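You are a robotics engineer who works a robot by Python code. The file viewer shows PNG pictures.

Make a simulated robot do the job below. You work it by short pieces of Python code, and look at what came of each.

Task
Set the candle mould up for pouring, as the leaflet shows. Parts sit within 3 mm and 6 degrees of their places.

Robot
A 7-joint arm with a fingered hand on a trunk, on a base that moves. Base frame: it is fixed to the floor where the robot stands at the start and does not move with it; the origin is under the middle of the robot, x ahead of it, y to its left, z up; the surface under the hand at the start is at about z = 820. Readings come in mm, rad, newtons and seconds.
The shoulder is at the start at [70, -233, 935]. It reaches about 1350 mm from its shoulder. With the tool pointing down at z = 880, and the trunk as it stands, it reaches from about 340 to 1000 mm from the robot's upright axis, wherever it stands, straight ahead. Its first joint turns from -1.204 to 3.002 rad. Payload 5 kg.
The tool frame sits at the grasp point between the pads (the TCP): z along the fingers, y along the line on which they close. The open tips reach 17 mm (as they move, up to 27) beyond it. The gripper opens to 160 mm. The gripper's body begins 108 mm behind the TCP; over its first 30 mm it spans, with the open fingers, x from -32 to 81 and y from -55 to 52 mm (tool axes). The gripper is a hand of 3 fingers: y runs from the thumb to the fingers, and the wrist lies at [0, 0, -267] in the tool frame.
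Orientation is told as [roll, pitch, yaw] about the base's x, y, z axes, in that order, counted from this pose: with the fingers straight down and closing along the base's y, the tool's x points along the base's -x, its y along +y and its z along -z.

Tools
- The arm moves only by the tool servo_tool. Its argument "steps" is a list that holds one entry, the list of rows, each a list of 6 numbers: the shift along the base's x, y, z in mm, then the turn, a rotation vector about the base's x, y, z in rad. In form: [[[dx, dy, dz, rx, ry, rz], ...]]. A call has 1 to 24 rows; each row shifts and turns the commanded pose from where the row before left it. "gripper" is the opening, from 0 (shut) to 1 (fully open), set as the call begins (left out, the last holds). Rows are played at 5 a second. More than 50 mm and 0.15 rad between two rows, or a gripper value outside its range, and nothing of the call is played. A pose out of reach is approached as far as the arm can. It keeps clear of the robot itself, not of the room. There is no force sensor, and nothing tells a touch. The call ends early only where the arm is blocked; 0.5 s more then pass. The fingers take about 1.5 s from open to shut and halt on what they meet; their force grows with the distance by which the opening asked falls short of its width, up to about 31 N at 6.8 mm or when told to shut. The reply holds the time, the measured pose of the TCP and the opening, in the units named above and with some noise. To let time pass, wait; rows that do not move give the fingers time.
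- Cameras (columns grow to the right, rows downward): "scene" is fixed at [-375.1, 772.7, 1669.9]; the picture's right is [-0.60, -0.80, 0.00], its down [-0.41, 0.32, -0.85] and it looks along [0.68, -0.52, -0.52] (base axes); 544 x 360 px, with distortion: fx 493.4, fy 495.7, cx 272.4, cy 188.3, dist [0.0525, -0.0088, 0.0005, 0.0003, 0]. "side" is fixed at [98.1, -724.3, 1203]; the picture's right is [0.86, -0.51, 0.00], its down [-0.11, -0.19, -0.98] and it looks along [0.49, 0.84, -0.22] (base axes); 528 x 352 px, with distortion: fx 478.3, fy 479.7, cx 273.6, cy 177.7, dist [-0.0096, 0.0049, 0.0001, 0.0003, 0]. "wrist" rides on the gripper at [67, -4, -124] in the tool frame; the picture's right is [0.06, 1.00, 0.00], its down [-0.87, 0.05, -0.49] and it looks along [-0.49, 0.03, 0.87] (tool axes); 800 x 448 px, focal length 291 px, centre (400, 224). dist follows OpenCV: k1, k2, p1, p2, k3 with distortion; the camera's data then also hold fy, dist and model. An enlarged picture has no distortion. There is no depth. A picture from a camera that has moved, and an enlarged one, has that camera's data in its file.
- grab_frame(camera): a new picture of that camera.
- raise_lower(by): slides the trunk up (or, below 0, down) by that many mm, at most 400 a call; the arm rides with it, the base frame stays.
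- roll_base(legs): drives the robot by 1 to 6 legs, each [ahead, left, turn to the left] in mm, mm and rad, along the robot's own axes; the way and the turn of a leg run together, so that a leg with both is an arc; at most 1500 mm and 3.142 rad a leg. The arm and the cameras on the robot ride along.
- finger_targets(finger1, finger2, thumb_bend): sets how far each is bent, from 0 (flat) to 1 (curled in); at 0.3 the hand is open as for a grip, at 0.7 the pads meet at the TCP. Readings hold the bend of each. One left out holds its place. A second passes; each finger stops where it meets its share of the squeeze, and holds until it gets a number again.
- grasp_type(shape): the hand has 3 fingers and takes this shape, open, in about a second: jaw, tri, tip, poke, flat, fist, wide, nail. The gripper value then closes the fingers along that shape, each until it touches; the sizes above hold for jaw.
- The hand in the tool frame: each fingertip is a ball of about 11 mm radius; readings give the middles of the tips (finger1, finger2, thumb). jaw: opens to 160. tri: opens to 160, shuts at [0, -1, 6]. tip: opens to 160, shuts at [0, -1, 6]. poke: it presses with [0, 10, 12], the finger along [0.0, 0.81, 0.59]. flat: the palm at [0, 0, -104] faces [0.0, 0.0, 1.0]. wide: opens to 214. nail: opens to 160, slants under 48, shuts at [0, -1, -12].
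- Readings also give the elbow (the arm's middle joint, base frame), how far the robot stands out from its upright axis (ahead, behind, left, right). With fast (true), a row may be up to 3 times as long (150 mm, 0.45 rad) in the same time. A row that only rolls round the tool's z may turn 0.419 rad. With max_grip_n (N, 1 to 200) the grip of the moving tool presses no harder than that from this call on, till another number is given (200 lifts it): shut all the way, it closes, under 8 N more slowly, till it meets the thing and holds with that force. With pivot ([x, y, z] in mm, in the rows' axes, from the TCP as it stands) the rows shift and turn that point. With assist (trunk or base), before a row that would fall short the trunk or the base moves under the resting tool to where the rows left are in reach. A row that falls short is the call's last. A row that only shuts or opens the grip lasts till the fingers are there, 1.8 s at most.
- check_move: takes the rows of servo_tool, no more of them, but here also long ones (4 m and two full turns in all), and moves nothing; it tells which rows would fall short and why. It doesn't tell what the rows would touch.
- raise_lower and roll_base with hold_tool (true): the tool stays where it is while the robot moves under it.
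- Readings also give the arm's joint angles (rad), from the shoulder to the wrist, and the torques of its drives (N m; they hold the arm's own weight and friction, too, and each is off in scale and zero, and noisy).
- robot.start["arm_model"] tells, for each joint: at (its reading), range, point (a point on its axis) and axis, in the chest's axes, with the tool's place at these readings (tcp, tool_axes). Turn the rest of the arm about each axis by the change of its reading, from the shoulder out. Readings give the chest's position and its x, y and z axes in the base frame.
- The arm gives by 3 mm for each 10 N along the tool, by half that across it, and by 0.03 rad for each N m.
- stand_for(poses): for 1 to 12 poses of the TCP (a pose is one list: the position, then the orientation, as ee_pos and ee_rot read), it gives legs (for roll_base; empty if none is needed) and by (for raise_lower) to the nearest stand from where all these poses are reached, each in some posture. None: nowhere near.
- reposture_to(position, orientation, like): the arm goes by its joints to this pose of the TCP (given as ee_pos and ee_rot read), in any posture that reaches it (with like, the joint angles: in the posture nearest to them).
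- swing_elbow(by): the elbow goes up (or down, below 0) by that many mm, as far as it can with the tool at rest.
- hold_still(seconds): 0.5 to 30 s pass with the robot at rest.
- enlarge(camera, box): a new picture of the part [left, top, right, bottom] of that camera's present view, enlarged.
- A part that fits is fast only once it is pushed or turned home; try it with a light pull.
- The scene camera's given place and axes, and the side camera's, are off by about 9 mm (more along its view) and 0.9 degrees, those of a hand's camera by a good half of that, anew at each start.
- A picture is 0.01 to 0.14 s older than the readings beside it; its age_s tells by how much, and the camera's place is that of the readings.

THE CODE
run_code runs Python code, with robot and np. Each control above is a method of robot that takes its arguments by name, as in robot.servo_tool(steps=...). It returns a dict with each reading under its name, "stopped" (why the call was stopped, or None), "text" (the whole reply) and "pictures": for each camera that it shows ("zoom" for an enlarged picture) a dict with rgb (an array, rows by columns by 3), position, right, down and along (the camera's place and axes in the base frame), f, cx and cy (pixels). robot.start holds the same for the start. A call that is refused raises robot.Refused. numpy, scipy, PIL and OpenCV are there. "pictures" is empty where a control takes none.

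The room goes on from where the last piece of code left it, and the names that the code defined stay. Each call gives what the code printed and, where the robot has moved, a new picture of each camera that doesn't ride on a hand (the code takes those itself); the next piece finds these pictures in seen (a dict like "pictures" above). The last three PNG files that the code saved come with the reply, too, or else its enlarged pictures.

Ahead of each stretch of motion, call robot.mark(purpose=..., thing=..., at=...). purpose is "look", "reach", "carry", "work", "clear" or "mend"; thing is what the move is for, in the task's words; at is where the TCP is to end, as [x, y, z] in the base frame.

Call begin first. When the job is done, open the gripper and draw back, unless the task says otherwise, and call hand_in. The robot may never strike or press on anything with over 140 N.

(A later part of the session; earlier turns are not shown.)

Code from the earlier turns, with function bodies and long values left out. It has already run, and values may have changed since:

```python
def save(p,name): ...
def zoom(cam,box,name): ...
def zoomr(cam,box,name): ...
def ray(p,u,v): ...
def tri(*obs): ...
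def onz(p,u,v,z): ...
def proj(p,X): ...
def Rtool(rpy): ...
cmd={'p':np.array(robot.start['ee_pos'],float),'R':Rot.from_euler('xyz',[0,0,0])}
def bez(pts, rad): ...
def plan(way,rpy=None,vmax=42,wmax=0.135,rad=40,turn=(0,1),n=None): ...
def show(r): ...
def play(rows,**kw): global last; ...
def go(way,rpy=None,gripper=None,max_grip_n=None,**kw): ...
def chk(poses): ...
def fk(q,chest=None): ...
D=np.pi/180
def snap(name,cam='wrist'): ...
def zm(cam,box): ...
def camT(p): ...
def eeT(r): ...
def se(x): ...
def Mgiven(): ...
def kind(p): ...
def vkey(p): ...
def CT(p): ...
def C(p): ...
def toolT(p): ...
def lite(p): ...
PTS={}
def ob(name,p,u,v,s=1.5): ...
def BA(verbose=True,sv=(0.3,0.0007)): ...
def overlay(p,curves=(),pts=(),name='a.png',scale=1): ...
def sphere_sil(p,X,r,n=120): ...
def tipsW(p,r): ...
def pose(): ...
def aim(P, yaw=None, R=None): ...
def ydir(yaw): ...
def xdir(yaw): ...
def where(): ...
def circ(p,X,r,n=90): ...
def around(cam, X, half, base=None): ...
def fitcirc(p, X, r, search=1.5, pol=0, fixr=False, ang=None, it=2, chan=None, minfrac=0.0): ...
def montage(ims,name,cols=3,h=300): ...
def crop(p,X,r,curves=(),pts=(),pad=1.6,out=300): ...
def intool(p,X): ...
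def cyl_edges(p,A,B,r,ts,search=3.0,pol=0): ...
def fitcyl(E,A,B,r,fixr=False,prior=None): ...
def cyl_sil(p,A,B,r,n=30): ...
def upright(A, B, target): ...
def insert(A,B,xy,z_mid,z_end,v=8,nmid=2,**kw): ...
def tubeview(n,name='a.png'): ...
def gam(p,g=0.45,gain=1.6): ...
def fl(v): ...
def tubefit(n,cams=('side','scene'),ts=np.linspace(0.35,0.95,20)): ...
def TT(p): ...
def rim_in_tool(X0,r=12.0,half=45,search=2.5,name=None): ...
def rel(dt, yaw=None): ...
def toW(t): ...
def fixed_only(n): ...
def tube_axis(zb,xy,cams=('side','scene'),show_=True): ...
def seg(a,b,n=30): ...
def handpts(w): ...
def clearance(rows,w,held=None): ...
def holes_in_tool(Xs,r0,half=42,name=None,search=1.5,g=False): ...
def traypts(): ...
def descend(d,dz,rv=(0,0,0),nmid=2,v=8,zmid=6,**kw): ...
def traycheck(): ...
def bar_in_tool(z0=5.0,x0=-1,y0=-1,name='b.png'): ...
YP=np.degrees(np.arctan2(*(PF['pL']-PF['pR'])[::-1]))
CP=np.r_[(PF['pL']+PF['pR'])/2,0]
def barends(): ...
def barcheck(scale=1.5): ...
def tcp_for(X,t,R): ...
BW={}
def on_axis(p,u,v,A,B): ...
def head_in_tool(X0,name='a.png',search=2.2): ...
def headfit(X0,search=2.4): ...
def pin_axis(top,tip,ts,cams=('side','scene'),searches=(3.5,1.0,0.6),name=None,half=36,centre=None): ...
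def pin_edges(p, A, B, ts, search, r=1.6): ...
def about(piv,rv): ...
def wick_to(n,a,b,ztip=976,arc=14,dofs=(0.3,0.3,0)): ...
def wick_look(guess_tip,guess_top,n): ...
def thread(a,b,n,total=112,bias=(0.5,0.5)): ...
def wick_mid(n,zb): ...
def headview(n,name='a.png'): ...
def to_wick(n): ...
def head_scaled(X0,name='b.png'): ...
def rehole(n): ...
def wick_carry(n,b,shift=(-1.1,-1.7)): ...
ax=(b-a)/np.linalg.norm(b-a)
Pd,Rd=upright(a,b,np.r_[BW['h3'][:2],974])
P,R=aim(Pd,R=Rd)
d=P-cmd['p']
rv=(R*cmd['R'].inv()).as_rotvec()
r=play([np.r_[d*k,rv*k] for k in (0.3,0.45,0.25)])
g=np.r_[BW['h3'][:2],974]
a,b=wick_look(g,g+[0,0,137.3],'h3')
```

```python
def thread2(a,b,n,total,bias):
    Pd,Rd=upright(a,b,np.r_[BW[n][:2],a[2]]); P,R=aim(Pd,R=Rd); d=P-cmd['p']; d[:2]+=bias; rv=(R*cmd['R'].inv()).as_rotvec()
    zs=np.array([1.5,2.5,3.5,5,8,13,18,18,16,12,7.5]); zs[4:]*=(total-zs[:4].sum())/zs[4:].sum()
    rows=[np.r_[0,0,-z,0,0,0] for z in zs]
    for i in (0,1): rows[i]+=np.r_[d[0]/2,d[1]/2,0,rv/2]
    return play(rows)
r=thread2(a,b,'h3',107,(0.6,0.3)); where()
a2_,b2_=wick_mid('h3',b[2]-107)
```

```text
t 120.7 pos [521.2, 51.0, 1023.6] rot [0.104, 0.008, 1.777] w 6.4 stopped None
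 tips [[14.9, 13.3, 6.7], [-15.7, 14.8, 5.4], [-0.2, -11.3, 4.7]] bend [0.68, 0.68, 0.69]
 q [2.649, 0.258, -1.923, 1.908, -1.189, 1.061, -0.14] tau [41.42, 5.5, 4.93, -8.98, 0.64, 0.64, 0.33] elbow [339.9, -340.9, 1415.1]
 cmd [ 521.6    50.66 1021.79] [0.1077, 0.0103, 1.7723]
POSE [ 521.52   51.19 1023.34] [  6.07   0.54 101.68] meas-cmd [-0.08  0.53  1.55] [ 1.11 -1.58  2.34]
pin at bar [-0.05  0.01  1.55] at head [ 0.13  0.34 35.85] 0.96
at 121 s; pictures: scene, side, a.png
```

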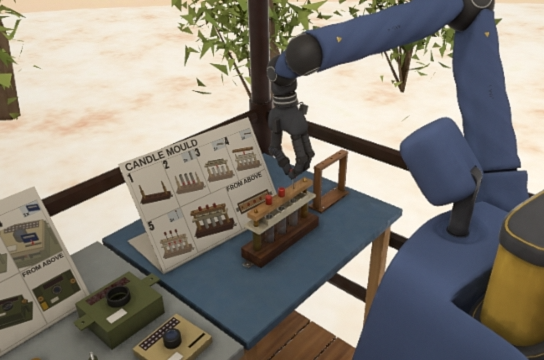

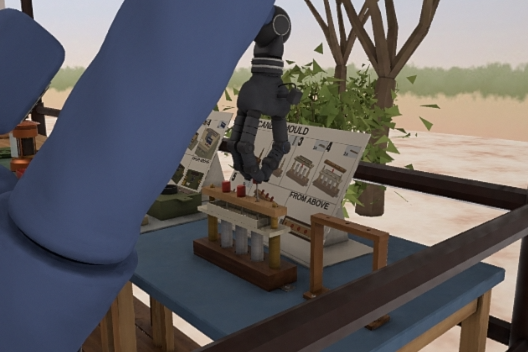

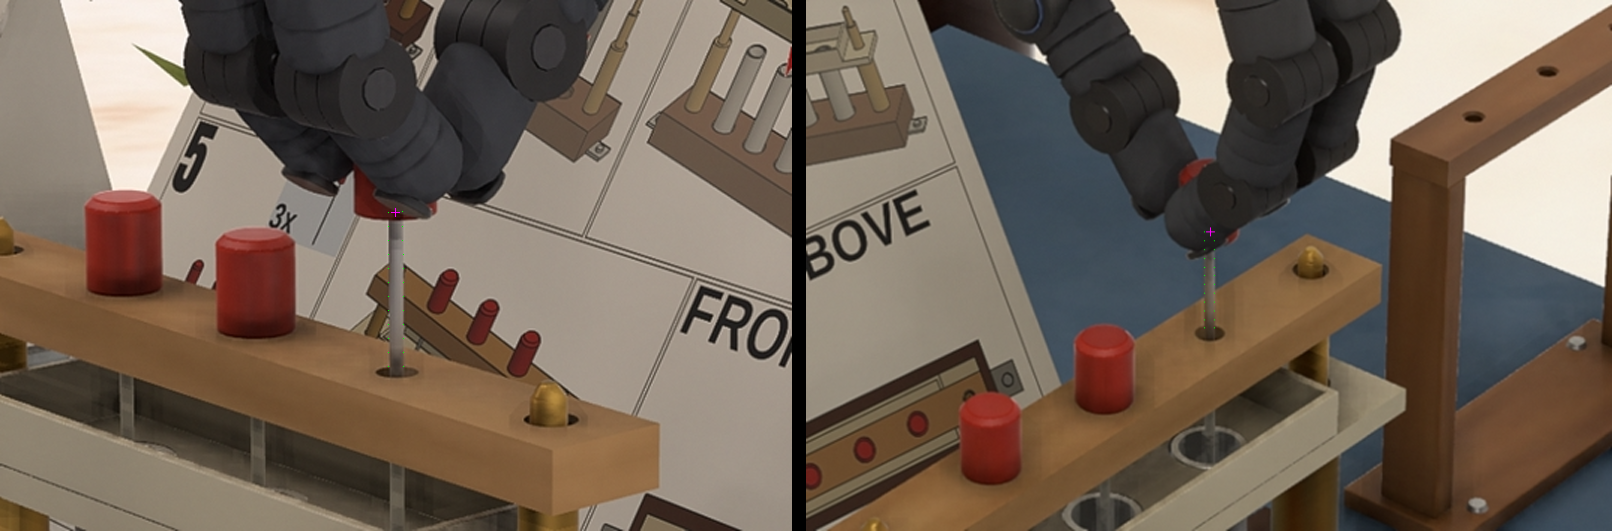

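```python
r=descend([0,0],36.2,zmid=13,nmid=2,v=8); where()
headview('h3')
```

```text
t 122.1 pos [519.8, 51.0, 988.0] rot [0.104, 0.008, 1.777] w 6.5 stopped None
 tips [[14.9, 13.3, 6.7], [-15.2, 14.4, 5.7], [0.0, -11.8, 3.7]] bend [0.69, 0.68, 0.69]
 q [2.602, 0.274, -1.909, 1.963, -1.15, 0.998, -0.073] tau [40.34, 4.01, 4.42, -6.97, 0.49, 0.4, 0.22] elbow [364.1, -349.6, 1397.7]
 cmd [521.6   50.66 985.59] [0.1077, 0.0103, 1.7723]
POSE [519.5   50.09 987.72] [  6.04   0.55 101.67] meas-cmd [-2.1  -0.57  2.13] [ 1.05 -2.16  2.16]
at 122 s; pictures: scene, side, a.png
```

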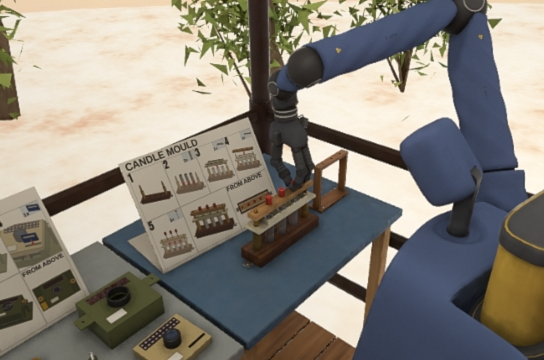

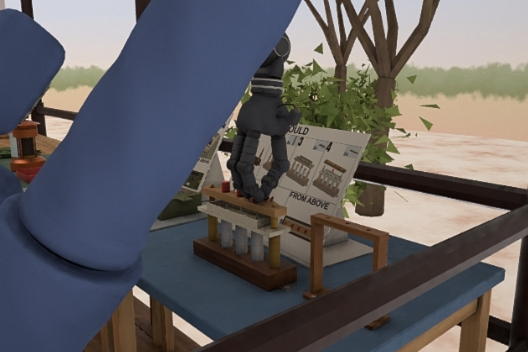

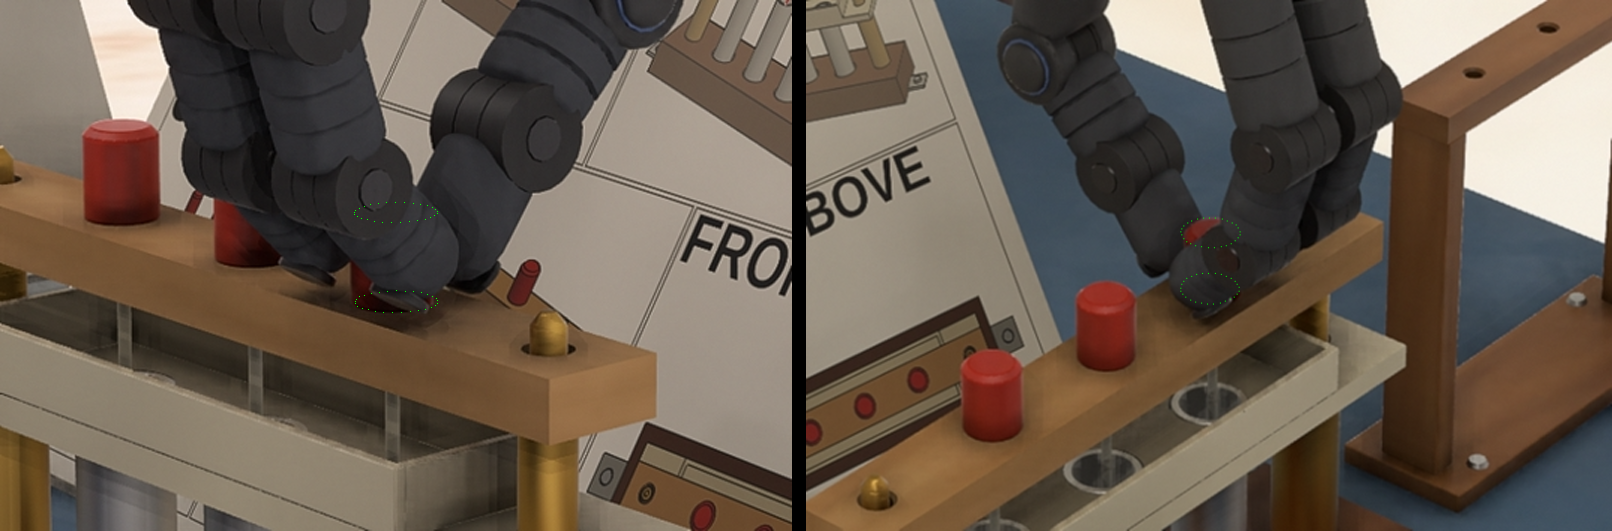

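```python
p0=cmd['p'].copy()
robot.mark(purpose='clear',thing='wick',at=fl(p0+[0,0,135]))
r=play([[0]*6],gripper=0.3)
r=go([p0+[0,0,135]],[0,0,YP*D],gripper=0.7,vmax=32,turn=(0.3,1.0)); where()
fs=around('side',np.r_[CP[:2],915],62); fc=around('scene',np.r_[CP[:2],915],50)
overlay(fs,[],[],'a.png',1.7); overlay(fc,[],[],'b.png',1.7); save(zm('wrist',[230,0,560,300]),'c.png')
for n in ('h1','h2','h3'):
    c=PTS[n]; es=[around(k,np.r_[c[:2],930],36) for k in ('side','scene')]
    a=np.r_[c[:2],855];b=np.r_[c[:2],895]; E=sum([cyl_edges(e,a,b,12,np.linspace(0,1,20),search=1.8) for e in es],[]); A,B,rr,fr=fitcyl(E,a,b,12,fixr=True); print(n,'tube',A-a,B-b,round(fr,2))
    a=np.r_[c[:2],971];b=np.r_[c[:2],987]; E=sum([cyl_edges(e,a,b,9,np.linspace(0,1,15),search=2) for e in es],[]); A,B,rr,fr=fitcyl(E,a,b,9,fixr=True); print(n,'head',A-a,B-b,round(fr,2))
```

```text
t 123.5 pos [520.2, 50.2, 988.7] rot [0.104, 0.008, 1.777] w 49.2 stopped None
 tips [[14.9, 35.3, 5.7], [-14.5, 35.8, 5.5], [0.1, -36.9, 4.6]] bend [0.58, 0.58, 0.58]
 q [2.601, 0.274, -1.909, 1.965, -1.148, 0.997, -0.072] tau [42.74, 4.36, 5.95, -8.42, 0.55, 0.61, 0.27] elbow [364.1, -349.6, 1397.7]
 cmd [521.6   50.66 985.59] [0.1077, 0.0103, 1.7723]
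rows 6
t 125.2 pos [519.6, 50.4, 1122.0] rot [0.0, -0.003, 1.777] w 107.7 stopped None
 tips [[15.0, 66.7, 5.8], [-14.9, 65.7, 6.5], [0.0, -68.2, 5.0]] bend [0.42, 0.42, 0.43]
 q [2.801, 0.244, -1.963, 1.806, -1.243, 1.14, -0.265] tau [34.35, 5.76, 3.79, -9.56, 0.54, 0.27, 0.33] elbow [266.5, -337.7, 1453.6]
 cmd [ 521.6    50.66 1120.59] [0.0, 0.0, 1.7725]
POSE [ 519.87   50.2  1122.39] [  0.12  -0.22 101.78] meas-cmd [-1.73 -0.45  1.81] [3.24 2.88 3.99]
h1 tube [-0.35 -0.58  0.  ] [-0.27 -0.5   0.  ] 0.88
h1 head [ 0.38 -0.    0.  ] [0.36 0.36 0.  ] 0.72
h2 tube [-0.25 -0.22  0.  ] [-0.07 -0.29  0.  ] 0.94
h2 head [-0.04 -0.7   0.  ] [ 0.13 -0.39  0.  ] 0.69
h3 tube [-0.84 -0.95  0.  ] [-0.79 -0.86  0.  ] 0.89
h3 head [-0.22 -1.37  0.  ] [-0.35 -1.62  0.  ] 0.7
at 125 s; pictures: scene, side, a.png, b.png, c.png
```

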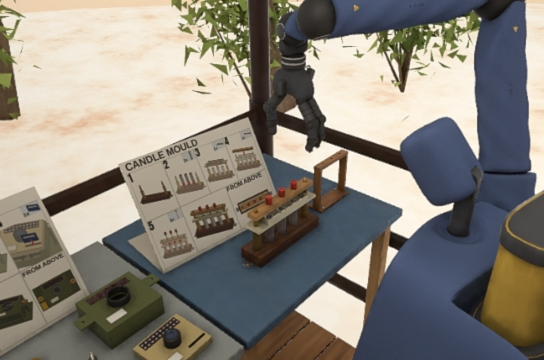

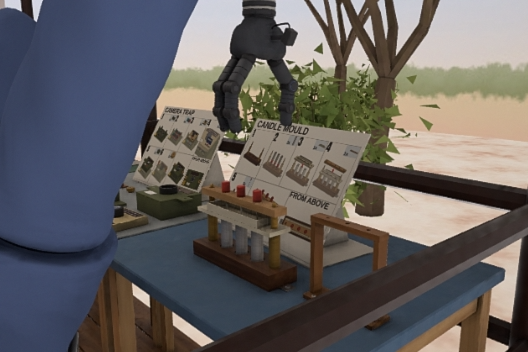

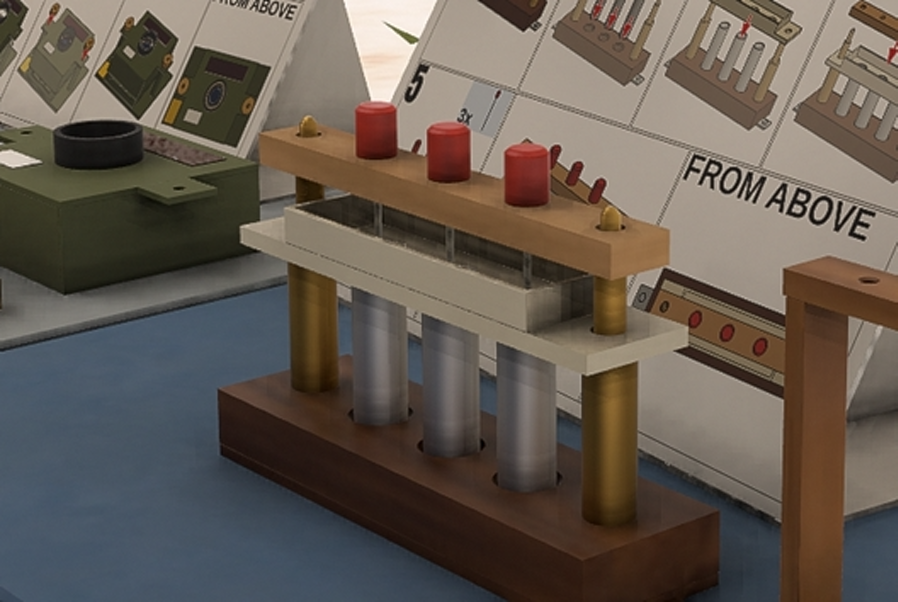

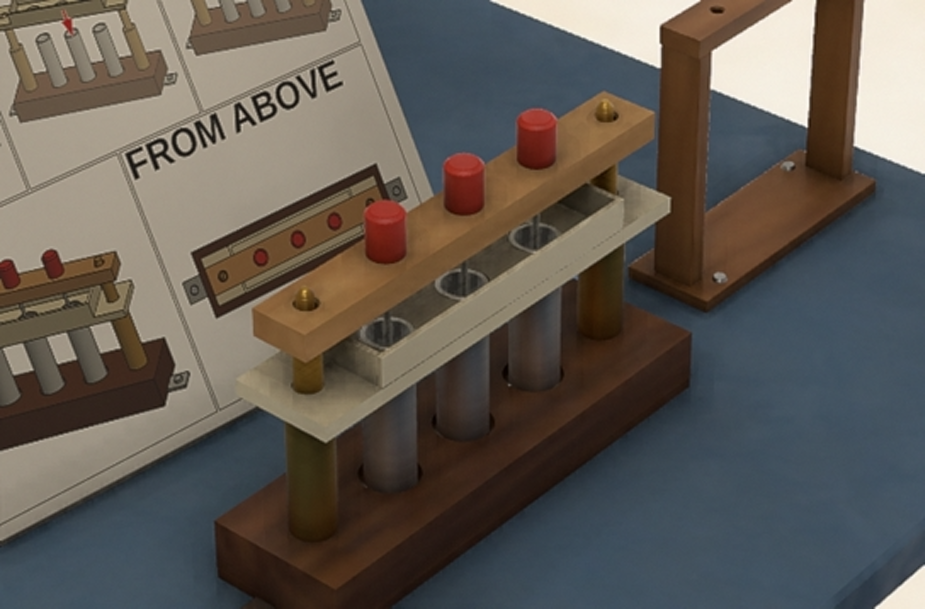

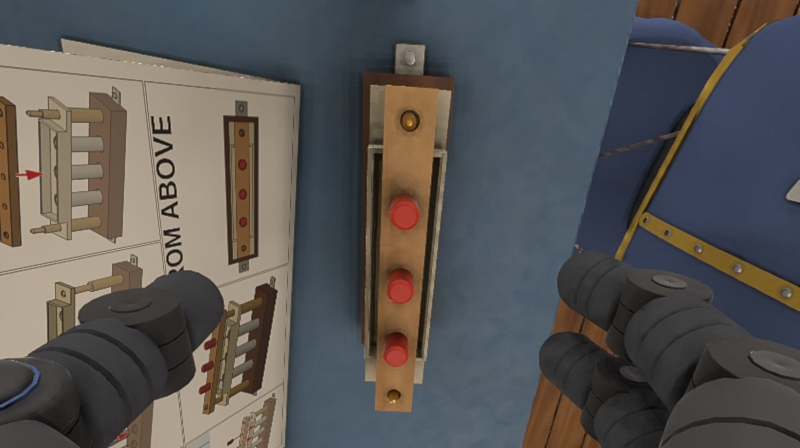

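```python
e=around('side',np.r_[CP[:2],955],36)
def rect(hl,hw,z): 
    c=np.r_[CP[:2],z]; P=[c+sx*hl*xdir(YP)+sy*hw*ydir(YP) for sx,sy in ((1,1),(1,-1),(-1,-1),(-1,1),(1,1))]
    return [proj(C(e),X) for i in range(4) for X in seg(P[i],P[i+1],40 if i%2 else 10)]
overlay(e,[rect(112,14.2,954),rect(112,14.2,968.4),rect(117,26,918.3),rect(117,26,926.3)]+[circ(C(e),np.r_[PTS[n][:2]-[0.2,0.5],990.6],7,24) for n in ('h1','h2','h3')],[],'a.png',2.2);
```

```text
at 125 s; pictures: a.png
```

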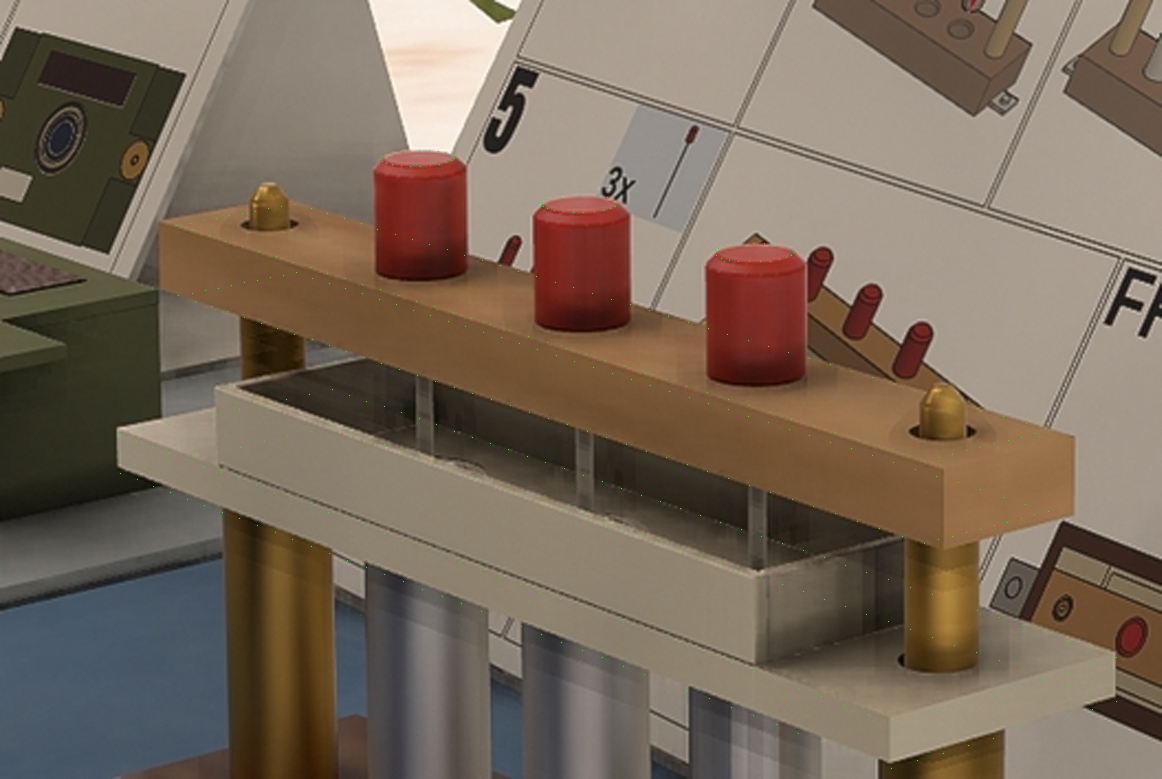

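Request:
hand_in()

```text
Handed in.
```

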